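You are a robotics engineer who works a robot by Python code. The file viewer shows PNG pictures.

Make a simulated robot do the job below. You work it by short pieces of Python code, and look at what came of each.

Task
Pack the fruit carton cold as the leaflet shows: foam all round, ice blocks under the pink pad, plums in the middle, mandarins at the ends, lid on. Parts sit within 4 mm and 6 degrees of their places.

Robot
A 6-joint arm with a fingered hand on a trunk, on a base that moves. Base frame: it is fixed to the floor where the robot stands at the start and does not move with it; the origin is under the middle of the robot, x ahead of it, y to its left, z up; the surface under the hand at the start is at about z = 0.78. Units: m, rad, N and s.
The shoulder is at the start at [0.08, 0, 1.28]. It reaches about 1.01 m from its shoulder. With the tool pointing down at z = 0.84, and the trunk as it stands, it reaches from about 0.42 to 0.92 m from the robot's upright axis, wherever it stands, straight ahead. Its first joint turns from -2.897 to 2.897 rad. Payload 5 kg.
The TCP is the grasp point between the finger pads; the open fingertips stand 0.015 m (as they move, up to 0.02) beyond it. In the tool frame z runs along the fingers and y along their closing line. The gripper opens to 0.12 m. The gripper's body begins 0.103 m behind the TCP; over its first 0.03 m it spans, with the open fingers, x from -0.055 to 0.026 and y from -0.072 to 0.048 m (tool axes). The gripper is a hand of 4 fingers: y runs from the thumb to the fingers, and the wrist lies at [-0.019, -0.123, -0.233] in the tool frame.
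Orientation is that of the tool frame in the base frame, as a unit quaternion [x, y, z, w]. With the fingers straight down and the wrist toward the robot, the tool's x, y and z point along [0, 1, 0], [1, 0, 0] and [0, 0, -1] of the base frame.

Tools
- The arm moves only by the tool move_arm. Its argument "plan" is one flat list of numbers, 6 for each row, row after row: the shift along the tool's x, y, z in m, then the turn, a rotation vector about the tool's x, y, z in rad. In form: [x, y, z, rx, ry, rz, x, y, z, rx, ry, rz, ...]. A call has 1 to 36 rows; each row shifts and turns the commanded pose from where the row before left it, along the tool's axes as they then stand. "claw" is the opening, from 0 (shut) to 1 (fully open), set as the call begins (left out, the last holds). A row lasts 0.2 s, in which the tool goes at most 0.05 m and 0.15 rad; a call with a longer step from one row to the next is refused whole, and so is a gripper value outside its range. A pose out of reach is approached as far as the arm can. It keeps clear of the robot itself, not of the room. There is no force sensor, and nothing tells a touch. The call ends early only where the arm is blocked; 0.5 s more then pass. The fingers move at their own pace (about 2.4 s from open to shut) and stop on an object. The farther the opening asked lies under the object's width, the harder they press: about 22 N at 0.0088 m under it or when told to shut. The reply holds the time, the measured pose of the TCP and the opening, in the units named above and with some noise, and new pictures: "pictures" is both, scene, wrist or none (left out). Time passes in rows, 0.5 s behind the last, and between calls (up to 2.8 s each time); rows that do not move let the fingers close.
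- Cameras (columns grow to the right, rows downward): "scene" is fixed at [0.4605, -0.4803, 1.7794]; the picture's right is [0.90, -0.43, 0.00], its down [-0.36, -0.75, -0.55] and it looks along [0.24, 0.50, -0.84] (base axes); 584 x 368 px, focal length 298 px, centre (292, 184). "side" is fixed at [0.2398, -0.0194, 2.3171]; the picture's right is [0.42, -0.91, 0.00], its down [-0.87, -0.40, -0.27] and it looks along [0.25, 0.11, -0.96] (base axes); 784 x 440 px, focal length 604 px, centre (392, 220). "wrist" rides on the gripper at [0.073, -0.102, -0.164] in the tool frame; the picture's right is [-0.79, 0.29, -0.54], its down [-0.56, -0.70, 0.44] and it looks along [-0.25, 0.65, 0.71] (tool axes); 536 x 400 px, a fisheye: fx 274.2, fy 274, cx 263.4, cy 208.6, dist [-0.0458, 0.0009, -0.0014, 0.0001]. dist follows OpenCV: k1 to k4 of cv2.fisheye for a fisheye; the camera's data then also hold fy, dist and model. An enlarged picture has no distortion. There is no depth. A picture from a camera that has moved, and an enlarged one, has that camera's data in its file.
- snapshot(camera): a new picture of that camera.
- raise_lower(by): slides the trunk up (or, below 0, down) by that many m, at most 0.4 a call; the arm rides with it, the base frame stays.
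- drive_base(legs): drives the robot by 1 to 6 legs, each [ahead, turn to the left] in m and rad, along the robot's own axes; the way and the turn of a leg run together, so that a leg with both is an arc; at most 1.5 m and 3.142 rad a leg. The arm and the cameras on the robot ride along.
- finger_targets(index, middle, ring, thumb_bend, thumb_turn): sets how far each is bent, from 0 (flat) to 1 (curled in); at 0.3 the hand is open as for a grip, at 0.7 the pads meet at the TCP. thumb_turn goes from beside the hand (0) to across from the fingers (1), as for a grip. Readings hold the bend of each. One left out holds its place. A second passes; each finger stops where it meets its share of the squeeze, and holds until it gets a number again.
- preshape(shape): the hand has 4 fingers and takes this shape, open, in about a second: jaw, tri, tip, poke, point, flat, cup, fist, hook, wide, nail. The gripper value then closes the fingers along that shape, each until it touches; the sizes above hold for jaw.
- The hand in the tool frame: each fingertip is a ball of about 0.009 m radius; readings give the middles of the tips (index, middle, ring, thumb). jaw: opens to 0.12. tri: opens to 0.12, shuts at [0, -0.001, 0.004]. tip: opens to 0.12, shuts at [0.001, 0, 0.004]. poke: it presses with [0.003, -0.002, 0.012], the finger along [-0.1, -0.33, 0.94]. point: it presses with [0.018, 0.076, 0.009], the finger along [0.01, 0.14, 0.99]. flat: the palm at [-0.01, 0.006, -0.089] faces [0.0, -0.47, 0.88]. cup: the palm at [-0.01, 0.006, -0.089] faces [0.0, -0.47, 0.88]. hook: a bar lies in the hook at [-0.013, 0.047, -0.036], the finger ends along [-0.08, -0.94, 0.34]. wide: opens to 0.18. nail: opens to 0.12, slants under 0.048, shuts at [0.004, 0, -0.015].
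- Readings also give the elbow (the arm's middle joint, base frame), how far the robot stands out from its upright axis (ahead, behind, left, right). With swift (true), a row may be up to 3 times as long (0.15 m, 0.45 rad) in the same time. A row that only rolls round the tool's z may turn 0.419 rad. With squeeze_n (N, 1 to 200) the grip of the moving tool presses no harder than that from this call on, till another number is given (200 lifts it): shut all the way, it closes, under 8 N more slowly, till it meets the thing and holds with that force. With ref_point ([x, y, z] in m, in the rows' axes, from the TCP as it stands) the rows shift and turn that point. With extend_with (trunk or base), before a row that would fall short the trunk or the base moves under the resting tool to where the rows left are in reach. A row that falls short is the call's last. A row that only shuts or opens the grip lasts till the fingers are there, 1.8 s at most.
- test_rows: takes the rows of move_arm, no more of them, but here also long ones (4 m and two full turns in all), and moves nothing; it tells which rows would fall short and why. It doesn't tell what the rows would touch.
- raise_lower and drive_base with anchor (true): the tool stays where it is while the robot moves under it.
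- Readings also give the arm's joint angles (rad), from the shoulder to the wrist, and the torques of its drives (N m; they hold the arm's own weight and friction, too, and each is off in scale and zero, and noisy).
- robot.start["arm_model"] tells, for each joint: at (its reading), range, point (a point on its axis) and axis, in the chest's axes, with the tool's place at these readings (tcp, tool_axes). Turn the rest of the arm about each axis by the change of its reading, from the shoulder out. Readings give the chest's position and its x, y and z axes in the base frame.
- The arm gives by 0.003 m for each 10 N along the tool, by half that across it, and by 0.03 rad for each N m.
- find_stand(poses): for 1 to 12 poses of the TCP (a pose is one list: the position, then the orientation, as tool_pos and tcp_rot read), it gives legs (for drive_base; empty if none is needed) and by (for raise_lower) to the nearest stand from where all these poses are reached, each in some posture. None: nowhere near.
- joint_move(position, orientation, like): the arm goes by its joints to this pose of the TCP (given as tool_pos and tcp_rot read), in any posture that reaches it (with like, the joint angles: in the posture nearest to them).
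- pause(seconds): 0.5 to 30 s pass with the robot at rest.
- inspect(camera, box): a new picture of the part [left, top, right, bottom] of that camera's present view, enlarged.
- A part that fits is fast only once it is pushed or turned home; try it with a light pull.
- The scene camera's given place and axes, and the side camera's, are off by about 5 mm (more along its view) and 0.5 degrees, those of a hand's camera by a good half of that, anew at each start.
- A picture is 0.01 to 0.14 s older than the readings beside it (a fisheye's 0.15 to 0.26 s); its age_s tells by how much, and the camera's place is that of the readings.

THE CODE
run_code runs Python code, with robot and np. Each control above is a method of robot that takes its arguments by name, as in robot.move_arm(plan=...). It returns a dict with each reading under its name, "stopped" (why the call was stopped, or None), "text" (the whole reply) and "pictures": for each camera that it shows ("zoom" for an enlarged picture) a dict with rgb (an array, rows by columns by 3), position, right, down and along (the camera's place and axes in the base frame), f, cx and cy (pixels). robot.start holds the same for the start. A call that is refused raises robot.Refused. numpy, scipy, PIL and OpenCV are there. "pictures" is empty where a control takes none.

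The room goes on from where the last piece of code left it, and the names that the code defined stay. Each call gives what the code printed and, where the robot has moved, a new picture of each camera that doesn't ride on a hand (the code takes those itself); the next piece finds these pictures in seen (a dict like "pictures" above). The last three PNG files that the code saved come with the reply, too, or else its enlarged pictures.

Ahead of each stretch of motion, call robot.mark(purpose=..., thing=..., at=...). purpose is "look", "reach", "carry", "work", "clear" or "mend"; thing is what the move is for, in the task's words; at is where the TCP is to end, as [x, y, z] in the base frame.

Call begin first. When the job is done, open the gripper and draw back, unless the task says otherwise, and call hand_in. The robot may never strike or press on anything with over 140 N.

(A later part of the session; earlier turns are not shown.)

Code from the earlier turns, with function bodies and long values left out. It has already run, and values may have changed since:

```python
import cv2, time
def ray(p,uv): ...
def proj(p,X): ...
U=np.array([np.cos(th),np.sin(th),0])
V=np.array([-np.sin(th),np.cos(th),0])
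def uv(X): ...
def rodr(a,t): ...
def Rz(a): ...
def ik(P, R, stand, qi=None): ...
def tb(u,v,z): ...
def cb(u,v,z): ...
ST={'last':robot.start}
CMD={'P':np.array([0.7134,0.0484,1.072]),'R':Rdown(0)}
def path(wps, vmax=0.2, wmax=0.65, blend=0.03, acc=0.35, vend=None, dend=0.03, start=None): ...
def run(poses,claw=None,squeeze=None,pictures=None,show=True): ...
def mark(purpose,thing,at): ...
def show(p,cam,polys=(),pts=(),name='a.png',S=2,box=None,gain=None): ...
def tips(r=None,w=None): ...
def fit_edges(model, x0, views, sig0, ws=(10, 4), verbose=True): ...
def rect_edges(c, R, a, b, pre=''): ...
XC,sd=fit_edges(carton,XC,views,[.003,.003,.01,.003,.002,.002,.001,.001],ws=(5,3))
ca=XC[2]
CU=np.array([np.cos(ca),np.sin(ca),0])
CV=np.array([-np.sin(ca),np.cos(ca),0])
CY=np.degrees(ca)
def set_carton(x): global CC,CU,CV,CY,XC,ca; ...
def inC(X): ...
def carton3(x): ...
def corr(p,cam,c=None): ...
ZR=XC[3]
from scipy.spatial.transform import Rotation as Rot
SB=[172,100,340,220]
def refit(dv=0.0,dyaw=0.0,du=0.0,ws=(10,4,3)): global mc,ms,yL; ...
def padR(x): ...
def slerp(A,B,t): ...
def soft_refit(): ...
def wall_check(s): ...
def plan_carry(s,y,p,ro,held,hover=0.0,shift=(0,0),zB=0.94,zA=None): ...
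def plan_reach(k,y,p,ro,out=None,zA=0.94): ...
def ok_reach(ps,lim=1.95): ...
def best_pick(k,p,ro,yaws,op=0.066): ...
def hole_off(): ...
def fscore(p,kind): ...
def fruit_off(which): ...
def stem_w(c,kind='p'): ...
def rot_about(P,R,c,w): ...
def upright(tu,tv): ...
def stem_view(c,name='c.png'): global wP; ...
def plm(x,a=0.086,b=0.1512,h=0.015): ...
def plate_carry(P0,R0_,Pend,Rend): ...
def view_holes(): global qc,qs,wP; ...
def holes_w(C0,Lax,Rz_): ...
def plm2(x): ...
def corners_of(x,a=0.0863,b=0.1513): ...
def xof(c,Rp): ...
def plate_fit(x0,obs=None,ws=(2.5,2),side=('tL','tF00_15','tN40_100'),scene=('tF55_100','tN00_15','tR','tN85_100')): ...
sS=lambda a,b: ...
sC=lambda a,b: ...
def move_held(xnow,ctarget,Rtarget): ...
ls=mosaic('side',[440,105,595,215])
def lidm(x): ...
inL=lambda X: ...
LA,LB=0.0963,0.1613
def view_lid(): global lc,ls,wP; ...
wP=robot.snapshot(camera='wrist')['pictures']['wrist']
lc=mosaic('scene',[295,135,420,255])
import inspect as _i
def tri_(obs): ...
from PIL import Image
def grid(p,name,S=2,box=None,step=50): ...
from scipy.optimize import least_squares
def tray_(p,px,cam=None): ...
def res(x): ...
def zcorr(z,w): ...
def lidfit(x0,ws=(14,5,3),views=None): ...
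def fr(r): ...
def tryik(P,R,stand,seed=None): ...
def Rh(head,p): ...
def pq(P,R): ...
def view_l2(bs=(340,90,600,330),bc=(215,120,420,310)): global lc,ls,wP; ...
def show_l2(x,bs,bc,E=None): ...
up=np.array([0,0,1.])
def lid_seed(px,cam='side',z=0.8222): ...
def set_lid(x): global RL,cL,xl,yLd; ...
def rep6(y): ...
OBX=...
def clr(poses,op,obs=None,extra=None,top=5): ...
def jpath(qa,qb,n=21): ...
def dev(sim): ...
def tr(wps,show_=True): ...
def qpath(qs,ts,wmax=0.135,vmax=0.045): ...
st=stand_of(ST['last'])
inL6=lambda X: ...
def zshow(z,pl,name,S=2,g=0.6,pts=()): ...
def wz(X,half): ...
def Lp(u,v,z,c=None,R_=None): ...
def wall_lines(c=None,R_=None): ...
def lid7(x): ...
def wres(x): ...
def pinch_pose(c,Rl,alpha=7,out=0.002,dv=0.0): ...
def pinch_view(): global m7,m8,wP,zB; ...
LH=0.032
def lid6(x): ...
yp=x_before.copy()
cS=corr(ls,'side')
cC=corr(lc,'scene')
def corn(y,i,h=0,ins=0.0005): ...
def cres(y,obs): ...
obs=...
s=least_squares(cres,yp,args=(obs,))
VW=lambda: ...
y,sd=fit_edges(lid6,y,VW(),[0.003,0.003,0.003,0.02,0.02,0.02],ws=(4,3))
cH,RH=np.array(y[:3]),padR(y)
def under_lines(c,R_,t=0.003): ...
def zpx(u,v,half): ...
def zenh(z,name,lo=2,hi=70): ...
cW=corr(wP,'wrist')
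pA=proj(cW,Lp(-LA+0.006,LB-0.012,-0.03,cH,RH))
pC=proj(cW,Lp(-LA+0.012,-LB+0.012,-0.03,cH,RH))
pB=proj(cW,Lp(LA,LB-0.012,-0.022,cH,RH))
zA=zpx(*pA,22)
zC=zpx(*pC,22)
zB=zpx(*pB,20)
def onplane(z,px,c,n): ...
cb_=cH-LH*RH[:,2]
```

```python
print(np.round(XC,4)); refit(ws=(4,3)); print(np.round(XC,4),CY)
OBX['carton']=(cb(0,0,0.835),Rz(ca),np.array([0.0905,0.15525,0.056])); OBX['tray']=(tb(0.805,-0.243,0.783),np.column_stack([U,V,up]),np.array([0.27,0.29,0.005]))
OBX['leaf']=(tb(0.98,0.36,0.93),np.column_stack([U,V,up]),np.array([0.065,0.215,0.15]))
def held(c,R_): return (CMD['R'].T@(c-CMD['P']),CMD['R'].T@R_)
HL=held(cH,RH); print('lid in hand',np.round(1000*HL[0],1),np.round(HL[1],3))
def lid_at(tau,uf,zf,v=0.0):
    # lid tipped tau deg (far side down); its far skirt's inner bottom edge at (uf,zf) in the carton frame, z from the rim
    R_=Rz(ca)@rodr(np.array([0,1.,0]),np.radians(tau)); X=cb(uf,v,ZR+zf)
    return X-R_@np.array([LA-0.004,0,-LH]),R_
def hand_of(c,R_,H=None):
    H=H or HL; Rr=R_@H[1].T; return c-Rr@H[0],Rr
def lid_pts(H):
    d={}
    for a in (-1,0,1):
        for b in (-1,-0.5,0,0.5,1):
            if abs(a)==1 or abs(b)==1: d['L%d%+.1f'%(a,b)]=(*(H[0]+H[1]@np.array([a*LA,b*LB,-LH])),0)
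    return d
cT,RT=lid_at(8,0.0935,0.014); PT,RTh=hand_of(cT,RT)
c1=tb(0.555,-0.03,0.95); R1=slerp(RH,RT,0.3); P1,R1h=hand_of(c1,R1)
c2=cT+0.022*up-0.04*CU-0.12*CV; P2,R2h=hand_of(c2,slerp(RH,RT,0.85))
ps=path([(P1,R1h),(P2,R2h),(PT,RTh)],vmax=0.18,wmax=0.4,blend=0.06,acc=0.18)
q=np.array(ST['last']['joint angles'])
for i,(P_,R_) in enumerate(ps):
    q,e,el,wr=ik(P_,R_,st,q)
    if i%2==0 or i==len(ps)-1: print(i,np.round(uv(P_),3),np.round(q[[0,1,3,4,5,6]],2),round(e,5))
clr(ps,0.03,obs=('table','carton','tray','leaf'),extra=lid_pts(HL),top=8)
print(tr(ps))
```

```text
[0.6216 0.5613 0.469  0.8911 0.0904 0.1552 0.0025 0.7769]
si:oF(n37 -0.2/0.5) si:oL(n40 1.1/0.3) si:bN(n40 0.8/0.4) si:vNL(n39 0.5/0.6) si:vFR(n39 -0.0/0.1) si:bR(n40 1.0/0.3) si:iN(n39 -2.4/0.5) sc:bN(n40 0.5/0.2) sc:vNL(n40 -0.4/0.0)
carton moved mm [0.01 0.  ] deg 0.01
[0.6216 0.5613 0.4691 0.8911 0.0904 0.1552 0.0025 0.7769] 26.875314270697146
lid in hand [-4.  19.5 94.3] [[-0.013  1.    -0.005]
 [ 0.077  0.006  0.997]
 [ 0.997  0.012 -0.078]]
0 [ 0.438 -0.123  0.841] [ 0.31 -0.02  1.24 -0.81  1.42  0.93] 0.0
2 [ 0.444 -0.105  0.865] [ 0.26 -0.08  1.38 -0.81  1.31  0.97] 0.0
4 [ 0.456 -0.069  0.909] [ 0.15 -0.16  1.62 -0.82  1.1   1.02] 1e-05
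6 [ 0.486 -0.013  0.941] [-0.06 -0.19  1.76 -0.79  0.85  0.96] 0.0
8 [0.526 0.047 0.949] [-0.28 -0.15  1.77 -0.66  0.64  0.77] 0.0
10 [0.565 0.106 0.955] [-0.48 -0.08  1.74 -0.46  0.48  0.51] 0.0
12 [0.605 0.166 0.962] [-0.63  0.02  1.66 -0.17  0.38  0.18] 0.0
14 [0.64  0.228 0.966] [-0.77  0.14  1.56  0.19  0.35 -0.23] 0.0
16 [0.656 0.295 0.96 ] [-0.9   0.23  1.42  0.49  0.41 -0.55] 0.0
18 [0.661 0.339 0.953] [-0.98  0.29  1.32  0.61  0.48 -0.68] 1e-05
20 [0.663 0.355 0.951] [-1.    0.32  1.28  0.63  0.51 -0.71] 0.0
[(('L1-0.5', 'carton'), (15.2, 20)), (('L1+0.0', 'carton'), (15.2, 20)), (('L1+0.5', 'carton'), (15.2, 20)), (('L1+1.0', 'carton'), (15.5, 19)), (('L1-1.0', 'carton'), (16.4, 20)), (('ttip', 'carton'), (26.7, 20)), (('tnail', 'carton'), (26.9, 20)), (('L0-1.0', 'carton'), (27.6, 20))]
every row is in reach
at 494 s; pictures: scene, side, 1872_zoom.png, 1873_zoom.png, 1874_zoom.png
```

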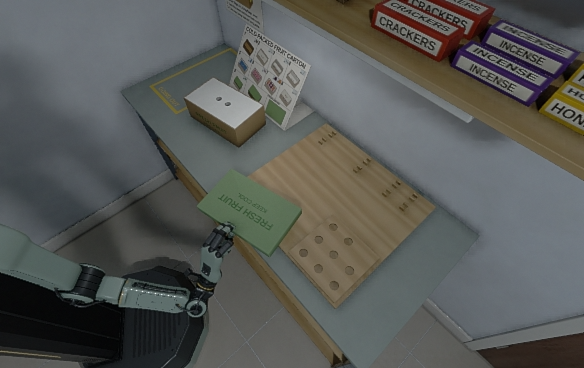

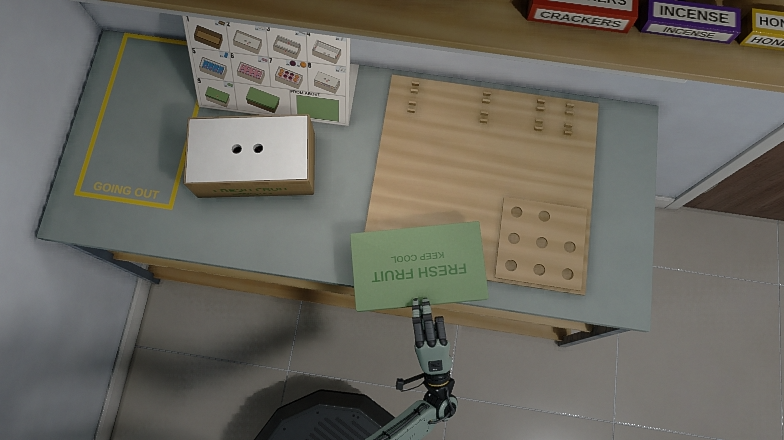

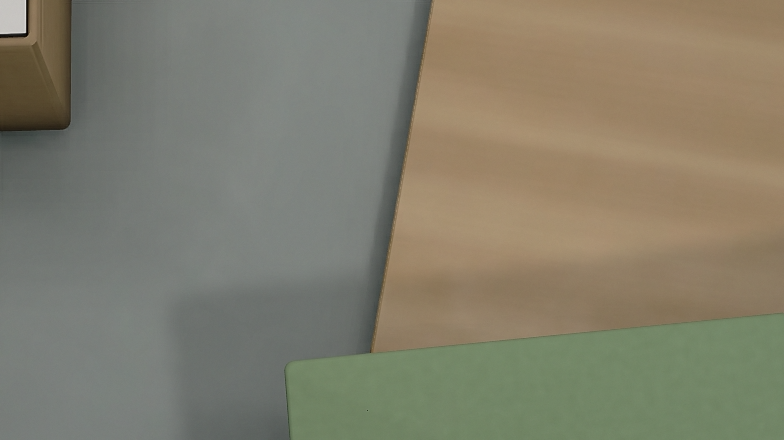

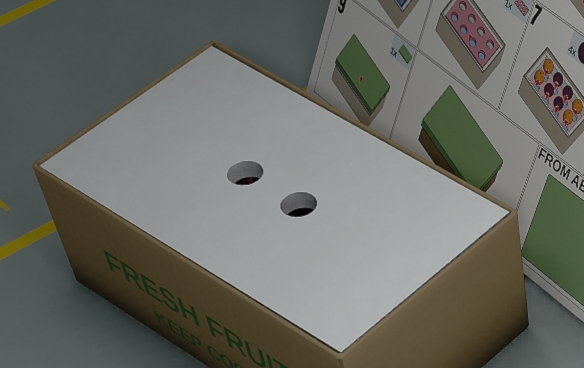

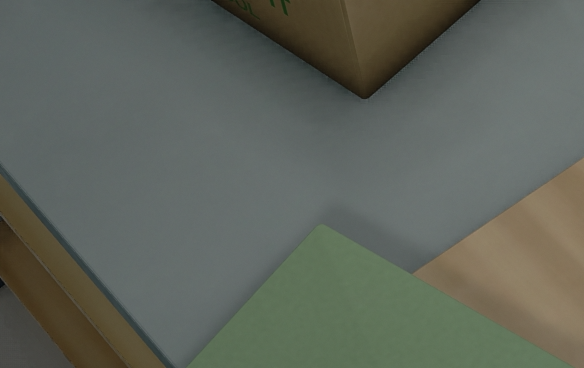

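```python
cT,RT=lid_at(7,0.0935,0.019); PT,RTh=hand_of(cT,RT)
c1=tb(0.565,-0.03,0.95); P1,R1h=hand_of(c1,slerp(RH,RT,0.3))
c2=cT+0.022*up-0.04*CU-0.12*CV; P2,R2h=hand_of(c2,slerp(RH,RT,0.85))
ps=path([(P1,R1h),(P2,R2h),(PT,RTh)],vmax=0.18,wmax=0.4,blend=0.06,acc=0.18); print(tr(ps))
mark('carry','lid',hand_of(*lid_at(12,0.0915,-0.02))[0])
r=run(ps); print(np.round(1000*np.array(r['fingertips']),1).tolist(),r['joint angles'])
bs=(165,90,345,235); bc=(165,60,280,160); view_l2(bs,bc)
yp=xof(cT,RT); show_l2(None,bs,bc,lid6(yp))
```

```text
every row is in reach
t=499.1 stopped None pos [0.5381 0.5246 0.9524] yaw 29.11 z [ 0.8695  0.452  -0.1991] w 0.0291
   off cmd mm [-1.5  1.8 -0.2] deg [-0.1  -0.01 -0.1 ]
[[13.1, 21.9, 5.2], [-11.2, 23.4, 4.1], [-32.8, -4.1, -77.9], [1.8, -25.0, 3.6]] [-1.009, 0.326, 0.0, 1.265, 0.611, 0.529, -0.695]
at 499 s; pictures: scene, side, a.png, b.png, c.png
```

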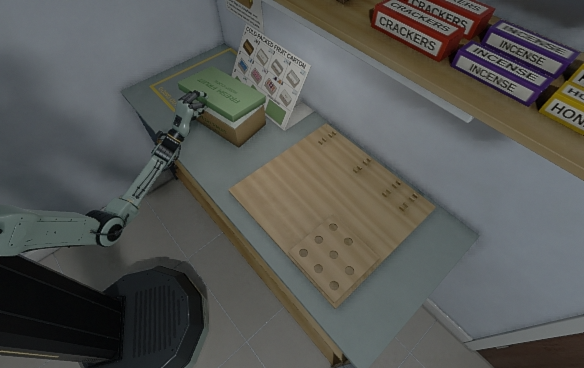

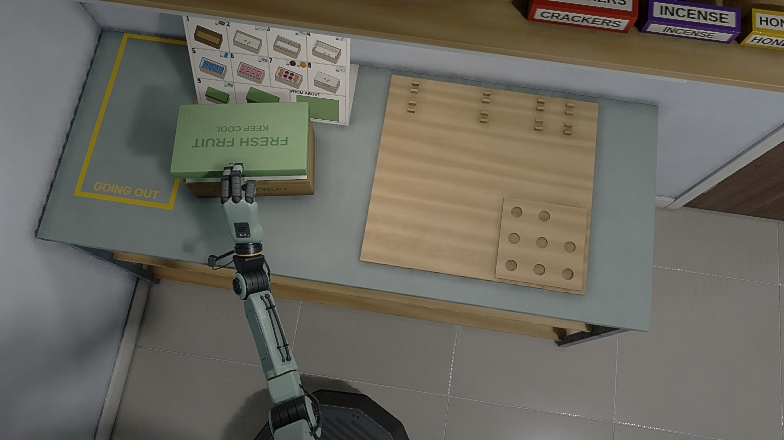

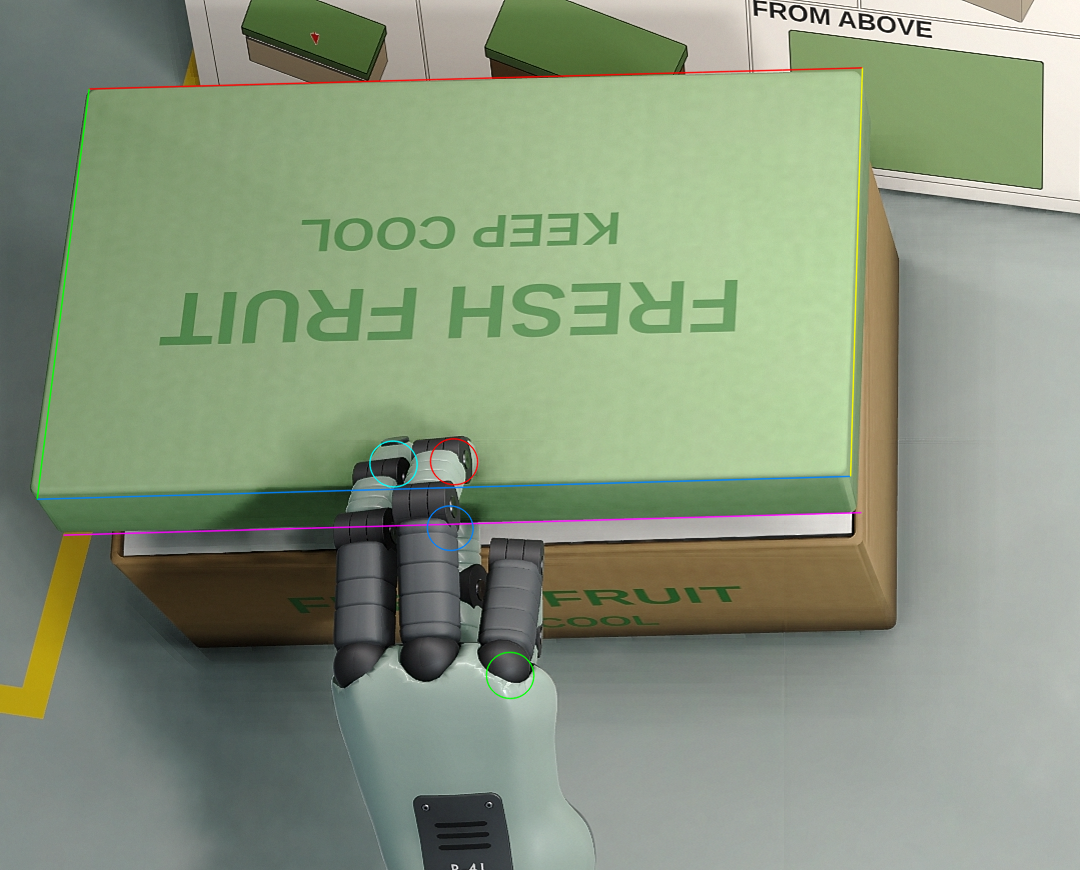

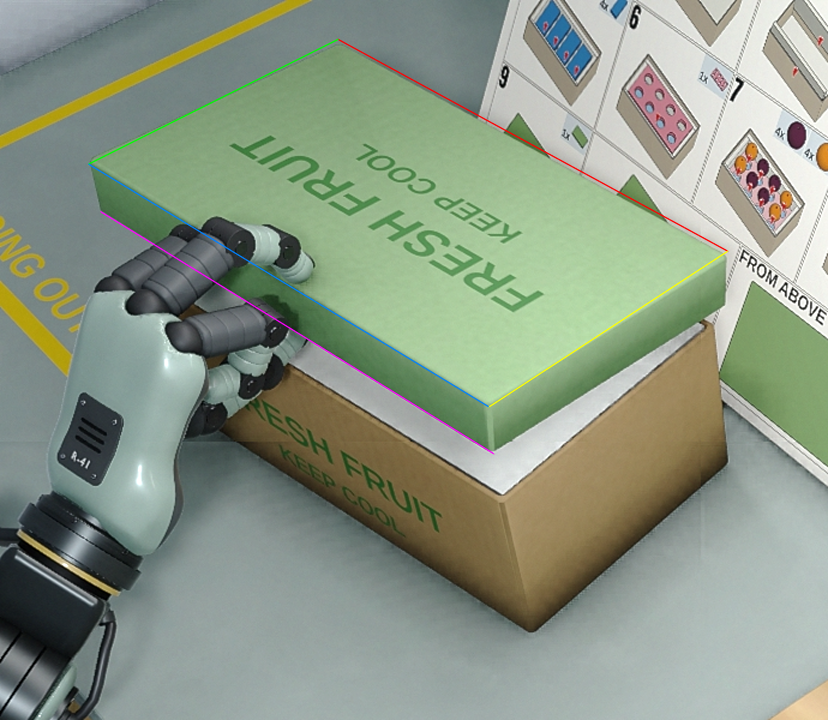

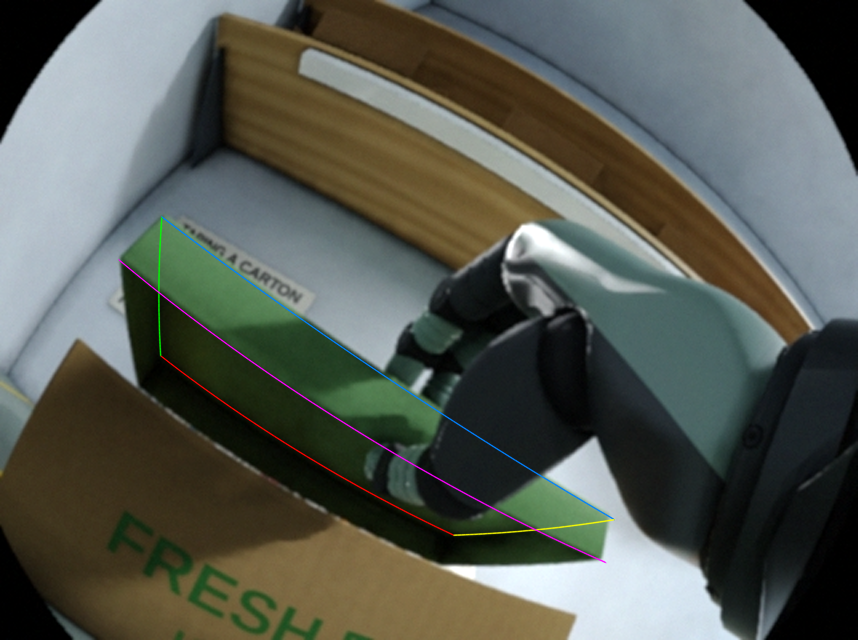

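```python
def lid6(x,ins=0.0009): 
    R_=padR(x); c=np.array(x[:3]); E=rect_edges(c-ins*R_[:,2],R_,LA-ins,LB-ins,'t'); E.update(rect_edges(c-LH*R_[:,2],R_,LA-0.0001,LB-0.0001,'b'))
    A,B=E['bN']; E['bNl']=(A+(B-A)*0.64,B); E['bNr']=(A,A+(B-A)*0.33); return E
def repC(y):
    R_=padR(y); c=np.array(y[:3]); rv=np.degrees(Rot.from_matrix(Rz(ca).T@R_).as_rotvec())
    print('roll(left up) %.2f tau(far down) %.2f yaw %.2f'%tuple(rv),'| bottom corners FL FR NR NL',[[round(float(t),1) for t in (1000*((c+R_@np.array([a*LA,b*LB,-LH])-cb(0,0,ZR))@Rz(ca)))] for a,b in ((1,1),(1,-1),(-1,-1),(-1,1))])
VC=lambda:[(ls,'side',{'tF':0,'tL':0,'bR':0,'bNl':0,'bNr':0},1.0),(lc,'scene',{'tF':0,'tL':0,'bR':0,'bNr':0},1.0)]
y,sd=fit_edges(lid6,yp,VC(),[0.003,0.003,0.003,0.02,0.02,0.02],ws=(6,3)); repC(y); print(sd); repC(yp)
cH,RH=np.array(y[:3]),padR(y)
cW=corr(wP,'wrist')
def cart_lines():
    C=[cb(a*0.0904,b*0.1552,ZR) for a,b in ((1,1),(1,-1),(-1,-1),(-1,1),(1,1))]
    return [np.vstack([np.linspace(C[i],C[i+1],20) for i in range(4)]),np.linspace(C[3],cb(-0.0904,0.1552,0.78),10),np.linspace(C[2],cb(-0.0904,-0.1552,0.78),10)]
zA=zpx(*proj(cW,cb(-0.093,0.155,ZR+0.022)),52); zC=zpx(*(proj(cW,cb(-0.093,-0.150,ZR+0.03))-[0,8]),42)
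zshow(zA,under_lines(cH,RH)[:1]+cart_lines(),'a.png'); zshow(zC,under_lines(cH,RH)[:1]+cart_lines(),'b.png')
show(lc,'scene',[np.linspace(*lid6(y)[k],20) for k in ('tF','tL','bR','bN')]+cart_lines()[:1],name='c.png',S=2.2,box=(50,20,640,560))
```

```text
si:tF(n38 1.0/0.6) si:tL(n39 1.1/1.0) si:bR(n38 0.6/0.5) si:bNl(n37 0.5/0.3) si:bNr(n40 0.1/0.2) sc:tF(n40 -0.4/0.7) sc:tL(n38 -0.3/0.7) sc:bR(n39 0.6/0.8) sc:bNr(n40 0.1/0.1)
roll(left up) 0.35 tau(far down) 7.78 yaw -0.10 | bottom corners FL FR NR NL [[98.8, 163.3, 16.6], [98.1, -159.3, 14.7], [-92.7, -159.0, 40.8], [-92.0, 163.5, 42.7]]
[0.0001 0.0002 0.0004 0.0016 0.0022 0.0012]
roll(left up) -0.00 tau(far down) 7.00 yaw 0.00 | bottom corners FL FR NR NL [[97.5, 161.3, 18.5], [97.5, -161.3, 18.5], [-93.7, -161.3, 42.0], [-93.7, 161.3, 42.0]]
at 499 s; pictures: a.png, b.png, c.png
```

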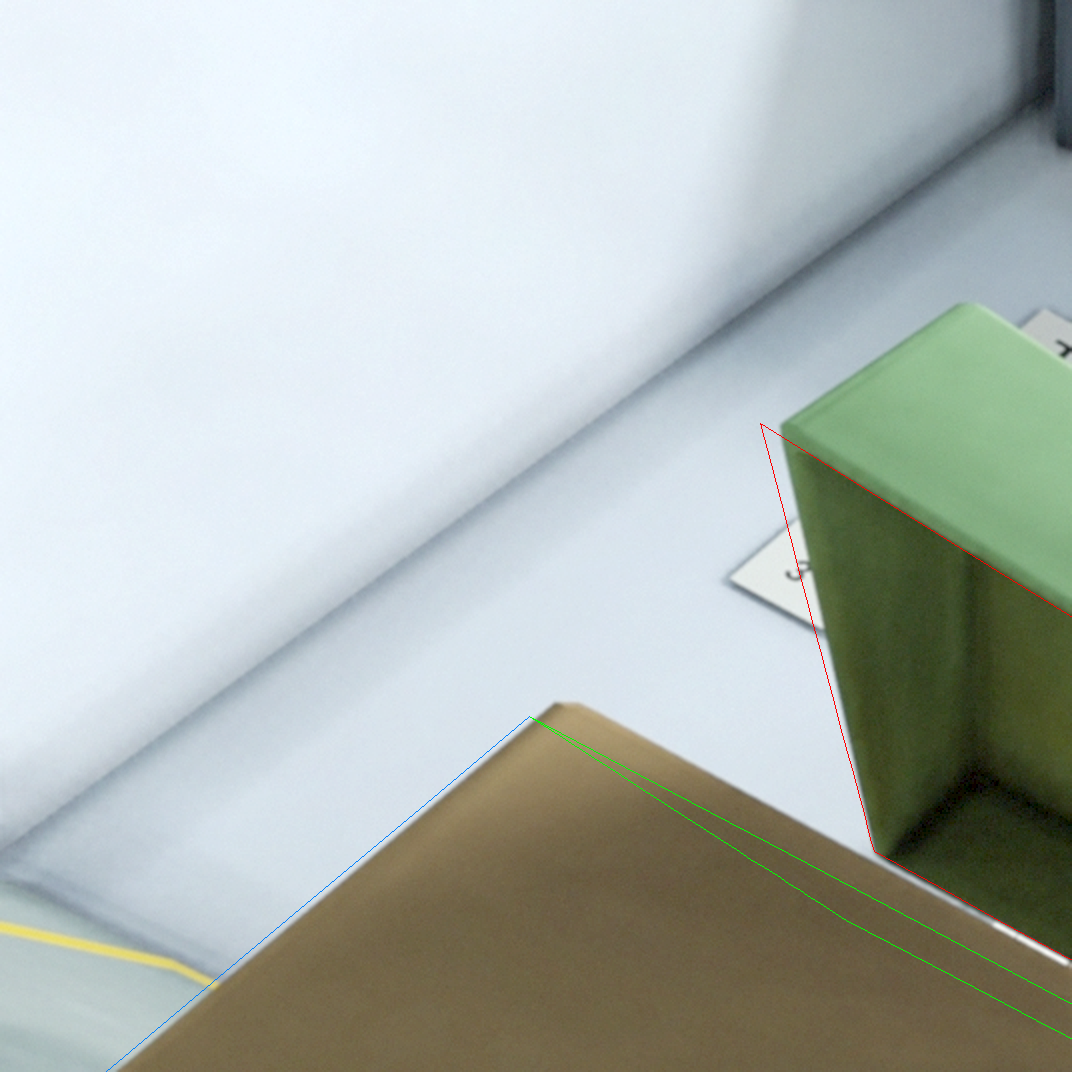

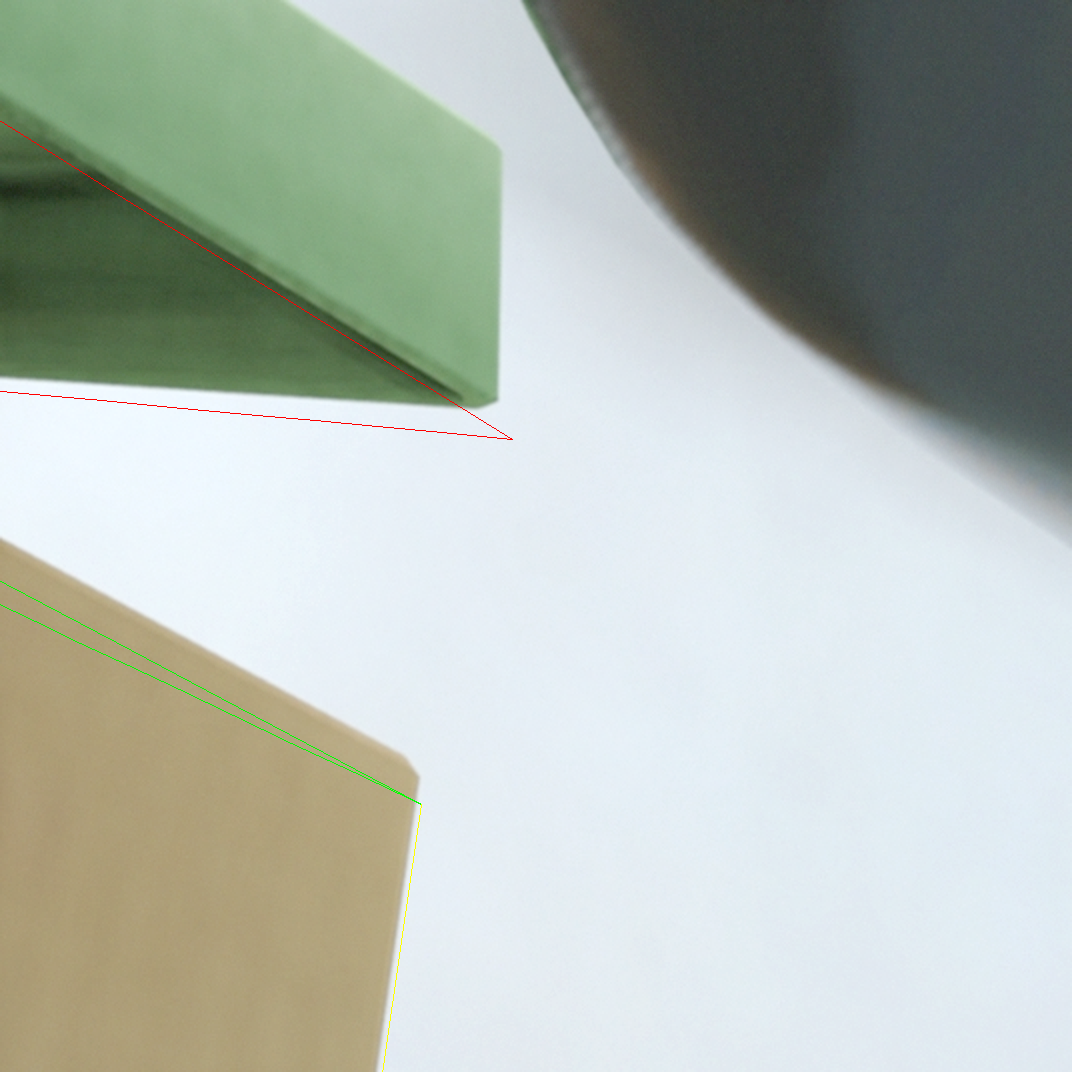

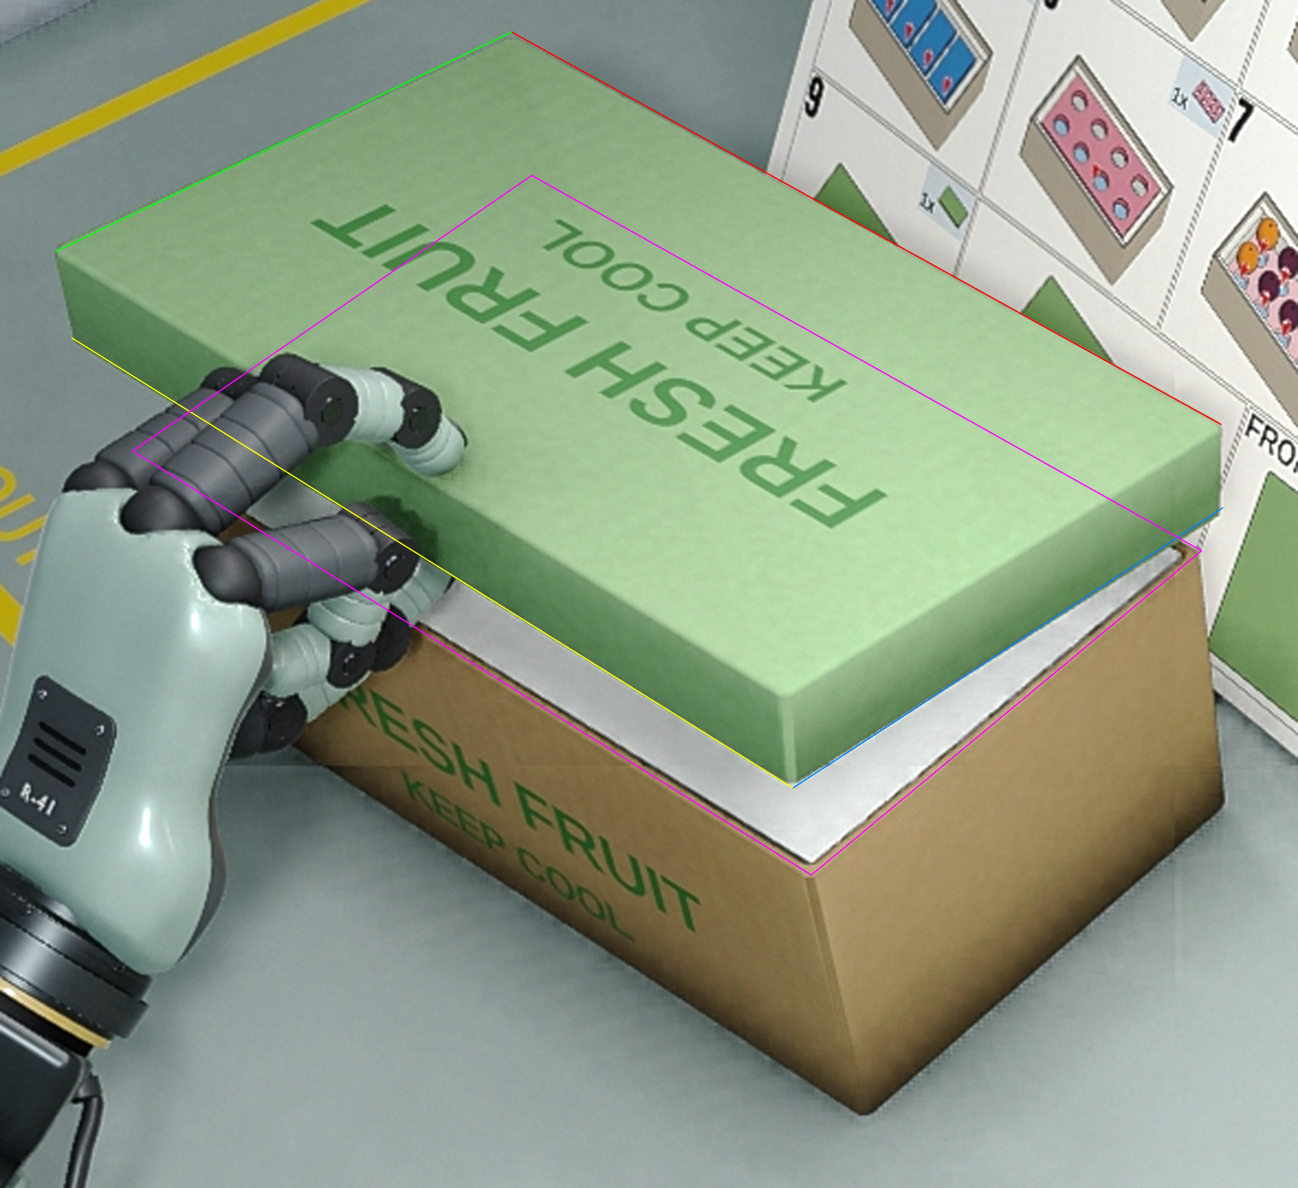

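```python
def line_res(z,A,B,pts):
    a,b=2*proj(z,A),2*proj(z,B); n=np.array([-(b-a)[1],(b-a)[0]]); n/=np.linalg.norm(n); return [(np.array(p)-a)@n for p in pts]
def rel_fit(LO,CO,y0,prior=(0.003,0.003,0.003,0.006,0.01,0.004)):
    def f(x):
        dR=Rot.from_rotvec(x[3:6]).as_matrix(); o_=cW['position']; G=lambda X:o_+dR@(X-o_)+x[:3]
        y_=y0+x[6:]; R_=padR(y_); c=y_[:3]; out=[]
        for z,A,B,pts in LO: out+=line_res(z,G(c+R_@np.array(A)),G(c+R_@np.array(B)),pts)
        for z,A,B,pts in CO: out+=line_res(z,G(cb(*A)),G(cb(*B)),pts)
        return np.r_[np.array(out)/3,x[:3]/0.004,x[3:6]/0.01,x[6:]/np.array(prior)]
    s=least_squares(f,np.zeros(12),x_scale=1e-3); print(np.round(3*s.fun[:-12],1)); print('cam',np.round(1000*s.x[:3]@Rz(ca),1),np.round(np.degrees(s.x[3:6]),2),'sd lid',np.round(1000*np.sqrt(np.diag(np.linalg.inv(s.jac.T@s.jac)))[6:9],1)); return y0+s.x[6:]
i_=0.0008; a_,b_=0.0904,0.1552
LO=[(zA,(-LA+i_,LB-i_,0),(-LA+i_,LB-i_,-LH),[(783,425),(958,305)]),(zA,(-LA,LB,-LH),(LA,LB,-LH),[(783,432),(876,852)]),(zA,(-LA+i_,LB,-i_),(-LA+i_,0.1,-i_),[(975,305),(1072,363)]),
    (zC,(-LA+i_,-LB+i_,0),(-LA+i_,-LB+i_,-LH),[(501,152),(497,402)]),(zC,(-LA+i_,-0.1,-i_),(-LA+i_,-LB,-i_),[(288,0),(495,143)]),(zC,(-LA,-LB,-LH),(0,-LB,-LH),[(0,376),(478,408)])]
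CO=[(zA,(-a_+i_,b_-i_,ZR),(-a_+i_,b_-i_,0.84),[(555,704),(118,1072)]),(zA,(-a_,b_,ZR),(-a_,0.05,ZR),[(582,705),(900,873)]),(zC,(-a_+i_,-b_+i_,ZR),(-a_+i_,-b_+i_,0.84),[(419,778),(378,1072)]),(zC,(-a_,-0.05,ZR),(-a_,-b_,ZR),[(0,540),(405,757)])]
yw_=rel_fit(LO,CO,np.array(y)); repC(yw_); repC(y)
```

```text
[-3.4 -1.4  4.   0.7  0.9 -5.1  3.3  3.1 -7.2 -4.1 -2.3 -5.8  0.6 -0.4  0.9 -2.3 -0.  -0.1  1.1 -0.3]
cam [-0.7  0.2  5. ] [-0.15  0.39 -0.02] sd lid [0.6 0.4 0.6]
roll(left up) 0.22 tau(far down) 8.21 yaw -0.12 | bottom corners FL FR NR NL [[100.0, 163.3, 14.9], [99.2, -159.3, 13.7], [-91.4, -158.9, 41.2], [-90.7, 163.7, 42.4]]
roll(left up) 0.35 tau(far down) 7.78 yaw -0.10 | bottom corners FL FR NR NL [[98.8, 163.3, 16.6], [98.1, -159.3, 14.7], [-92.7, -159.0, 40.8], [-92.0, 163.5, 42.7]]
at 499 s; pictures: none, as the robot has not moved
```

```python
bs=(165,90,345,235); bc=(165,60,280,160)
view_l2(bs,bc)
print(y); repC(y); print(yw_); repC(yw_)
y2=fit_edges(lid6,np.array(y),VC(),[0.003]*3+[0.02]*3,ws=(6,3))
print(y2)
try:
    repC(y2)
except Exception as e: print(e)
show_l2(None,bs,bc,lid6(y))
print(CMD, ST['last']['text'])
print(LA,LB,LH,ZR,CY)
```

```text
[ 0.6273  0.5664  0.9515 -0.0558  0.1239  0.4673]
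roll(left up) 0.35 tau(far down) 7.78 yaw -0.10 | bottom corners FL FR NR NL [[98.8, 163.3, 16.6], [98.1, -159.3, 14.7], [-92.7, -159.0, 40.8], [-92.0, 163.5, 42.7]]
[ 0.6285  0.5672  0.9508 -0.0613  0.1297  0.467 ]
roll(left up) 0.22 tau(far down) 8.21 yaw -0.12 | bottom corners FL FR NR NL [[100.0, 163.3, 14.9], [99.2, -159.3, 13.7], [-91.4, -158.9, 41.2], [-90.7, 163.7, 42.4]]
si:tF(n38 1.0/0.6) si:tL(n40 1.1/1.1) si:bR(n38 0.7/0.5) si:bNl(n38 0.6/0.3) si:bNr(n40 0.1/0.2) sc:tF(n39 -0.4/0.7) sc:tL(n35 -0.3/0.7) sc:bR(n39 0.6/0.8) sc:bNr(n40 0.1/0.1)
(array([ 0.6273,  0.5664,  0.9515, -0.0558,  0.1239,  0.4673]), array([0.0001, 0.0002, 0.0004, 0.0016, 0.0021, 0.0012]))
tuple index out of range
{'P': array([0.5396, 0.5228, 0.9526]), 'R': array([[-0.4637,  0.1741,  0.8687],
       [ 0.886 ,  0.0954,  0.4538],
       [-0.0039,  0.9801, -0.1985]])} clock: 499.1
tool_pos: [0.5381, 0.5246, 0.9524]
tcp_rot: [0.4, 0.663, 0.54, 0.33]
gripper_width: 0.0291
shape: tri
bend: [0.61, 0.61, 1.0, 0.59, 1.0]
fingertips: [[0.0131, 0.0219, 0.0052], [-0.0112, 0.0234, 0.0041], [-0.0328, -0.0041, -0.0779], [0.0018, -0.025, 0.0036]]
joint angles: [-1.009, 0.326, 0.0, 1.265, 0.611, 0.529, -0.695]
joint torques: [1.1, 15.84, -1.51, 10.3, -0.84, 1.05, 0.21]
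elbow: [0.0882, 0.1428, 0.9092]
joints allow a turn about the tool's z of: [2.967, -0.349]
trunk travel left (down, up): [-0.562, 0.278]
robot x, y, heading: [-0.1059, 0.0413, -0.194]
stands out: [0.564, 0.296, 0.634, 0.338]
chest position: [-0.1043, 0.0395, 1.2843]
chest axes: [[0.9803, -0.1974, 0.0], [0.1974, 0.9803, -0.0002], [0.0, 0.0002, 1.0]]
0.0963 0.1613 0.032 0.891061691315965 26.875314270697146
at 499 s; pictures: a.png, b.png, c.png
```

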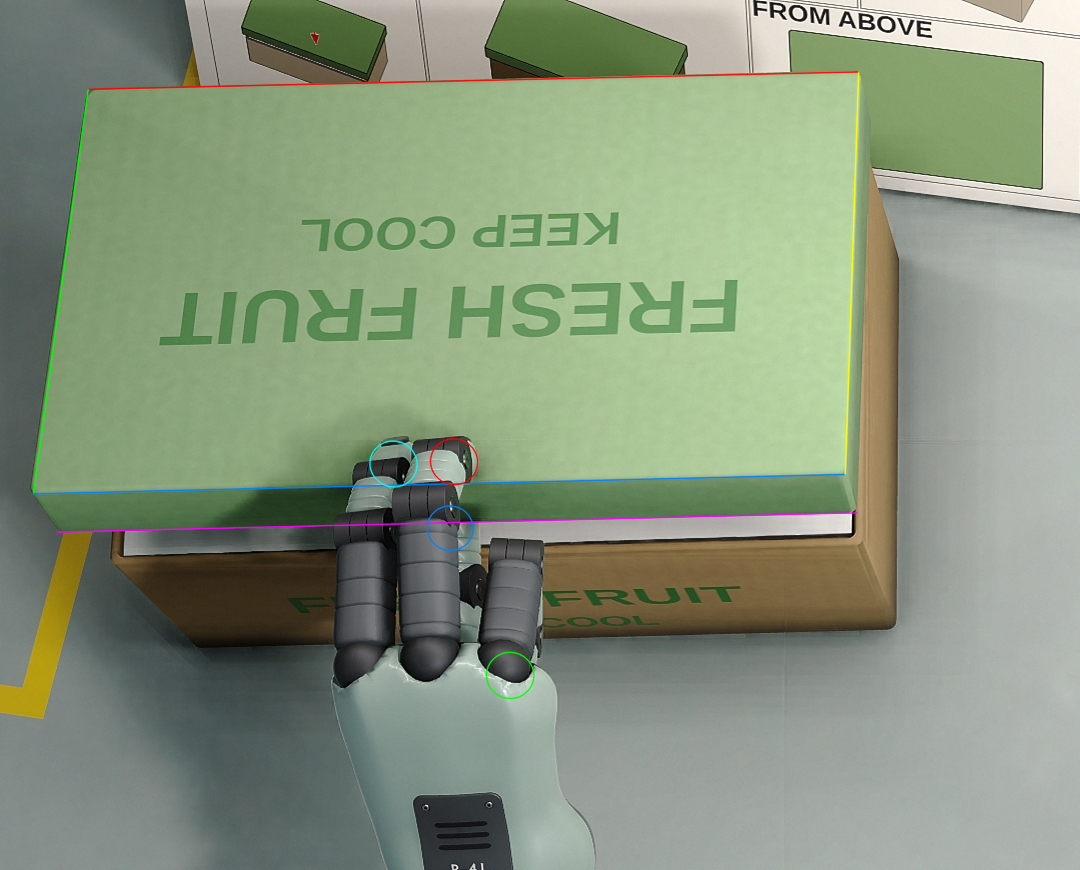

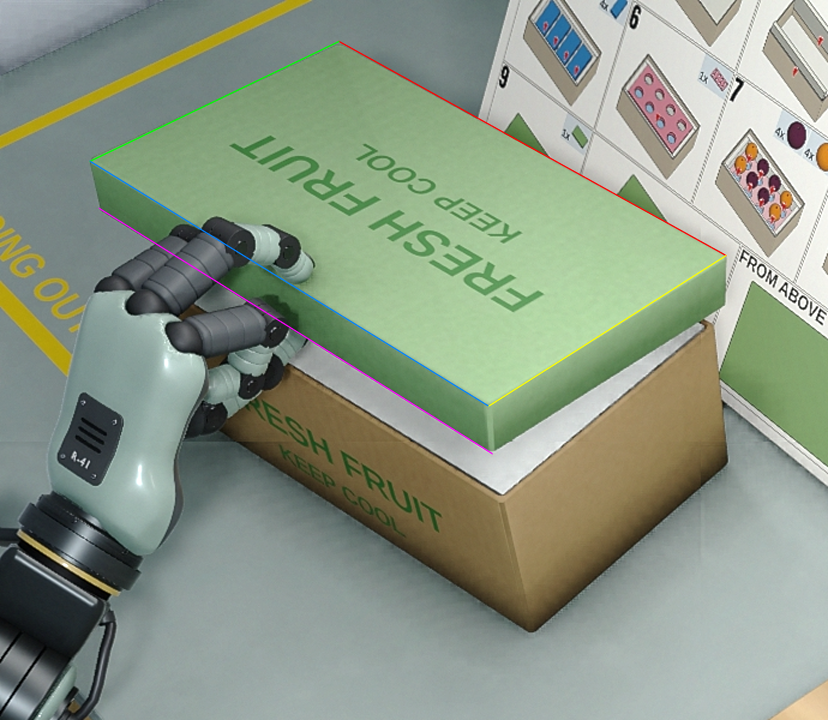

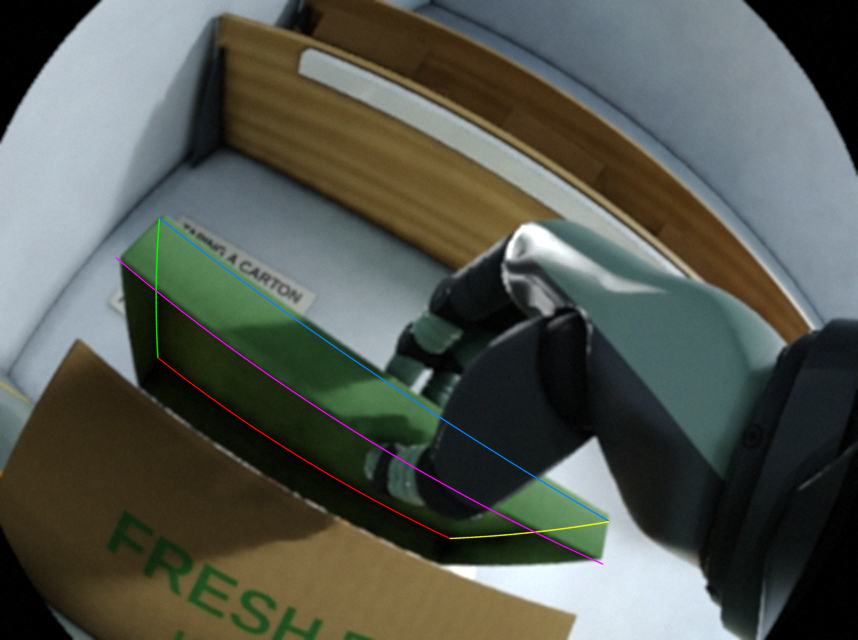

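```python
ym=(np.array(y)+np.array(yw_))/2; repC(ym)
cH,RH=np.array(ym[:3]),padR(ym); HL=held(cH,RH)
w0=hand_of(*lid_at(9,0.0932,0.006,0.0)); w1=hand_of(*lid_at(11,0.0930,-0.008,0.0)); w2=hand_of(*lid_at(14.5,0.0912,-0.024,0.0))
for w in (w0,w1,w2):
    print(inC(w[0]), np.degrees(np.arcsin(-w[1][2,2])))
ps=path([w0,w1],vmax=0.03,wmax=0.15,blend=0.004,acc=0.08); print(len(ps)); print(tr(ps))
ps2=path([w0,w1,w2],vmax=0.03,wmax=0.15,blend=0.004,acc=0.08); print(tr(ps2))
clr(ps2,0.029,obs=['carton','table'])
print(OBX['carton'])
T=tips(); print([inC(t) for t in T], inC(CMD['P']))
```

```text
roll(left up) 0.28 tau(far down) 8.00 yaw -0.11 | bottom corners FL FR NR NL [[99.4, 163.3, 15.8], [98.7, -159.3, 14.2], [-92.0, -159.0, 41.0], [-91.3, 163.6, 42.5]]
[-91.5879   0.5187 946.3265] 12.455128583476556
[-89.956    0.5187 938.7455] 14.454939634389838
[-88.0153   0.5187 933.8108] 17.954600368438904
4
every row is in reach
every row is in reach
[(('tnail', 'carton'), (9.8, 5)), (('ttip', 'carton'), (10.4, 5)), (('tIP', 'carton'), (20.5, 5)), (('tMCP', 'carton'), (52.0, 5)), (('itip', 'carton'), (54.5, 5))]
(array([0.6216, 0.5613, 0.835 ]), array([[ 0.892 , -0.4521,  0.    ],
       [ 0.4521,  0.892 ,  0.    ],
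       [ 0.    ,  0.    ,  1.    ]]), array([0.0905, 0.1552, 0.056 ]))
[array([-81.7492,  18.2847, 972.7532]), array([-82.2501,  -6.0129, 974.5777]), array([-167.8293,  -28.6542,  964.0715]), array([-92.5199,   6.606 , 927.174 ])] [-90.5401   2.7298 952.6209]
at 499 s; pictures: scene, side
```

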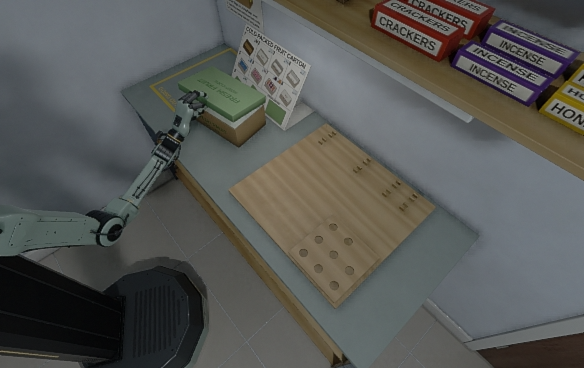

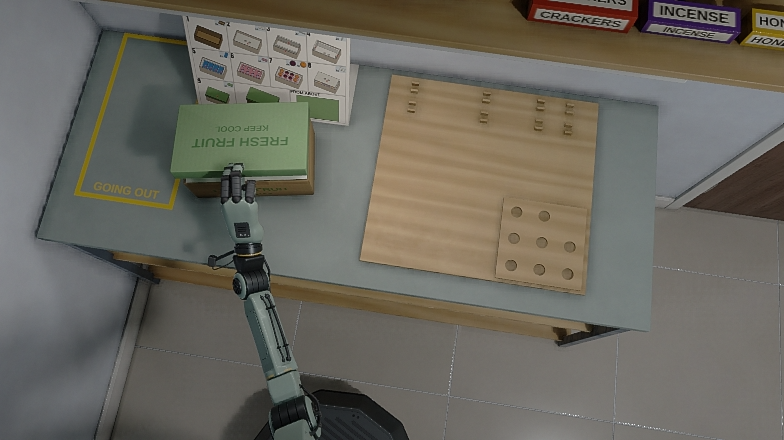

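```python
ps=path([w0,w1],vmax=0.022,wmax=0.12,blend=0.004,acc=0.06); print(len(ps))
mark('carry','lid',w1[0])
r=run(ps)
print(r['joint angles'],r['joint torques'])
c_,R_=lid_at(11,0.0930,-0.008,0.0); yp=xof(c_,R_)
view_l2(bs,bc)
y,sy=fit_edges(lid6,yp,VC(),[0.003]*3+[0.02]*3,ws=(6,3)); repC(yp); repC(y)
show_l2(None,bs,bc,lid6(y))
```

```text
5
t=500.7 stopped None pos [0.5409 0.5219 0.9374] yaw 30.07 z [ 0.8565  0.4517 -0.2497] w 0.0291
   off cmd mm [-0.2  0.8 -1.3] deg [-0.09 -0.04  0.16]
[-1.002, 0.312, 0.0, 1.281, 0.661, 0.48, -0.738] [0.66, 15.53, -1.4, 10.48, -0.74, 1.04, 0.22]
si:tF(n36 1.0/0.6) si:tL(n40 1.1/1.0) si:bR(n40 0.7/0.5) si:bNl(n39 0.6/0.3) si:bNr(n40 0.1/0.2) sc:tF(n39 -0.4/0.6) sc:tL(n40 -0.2/0.6) sc:bR(n36 0.6/0.9) sc:bNr(n40 0.0/0.1)
roll(left up) -0.00 tau(far down) 11.00 yaw -0.00 | bottom corners FL FR NR NL [[96.9, 161.3, -8.8], [96.9, -161.3, -8.8], [-92.1, -161.3, 28.0], [-92.1, 161.3, 28.0]]
roll(left up) 0.17 tau(far down) 10.78 yaw 0.30 | bottom corners FL FR NR NL [[95.0, 161.9, -7.6], [96.6, -160.7, -8.7], [-92.6, -161.8, 27.3], [-94.2, 160.8, 28.4]]
at 501 s; pictures: scene, side, a.png, b.png, c.png
```

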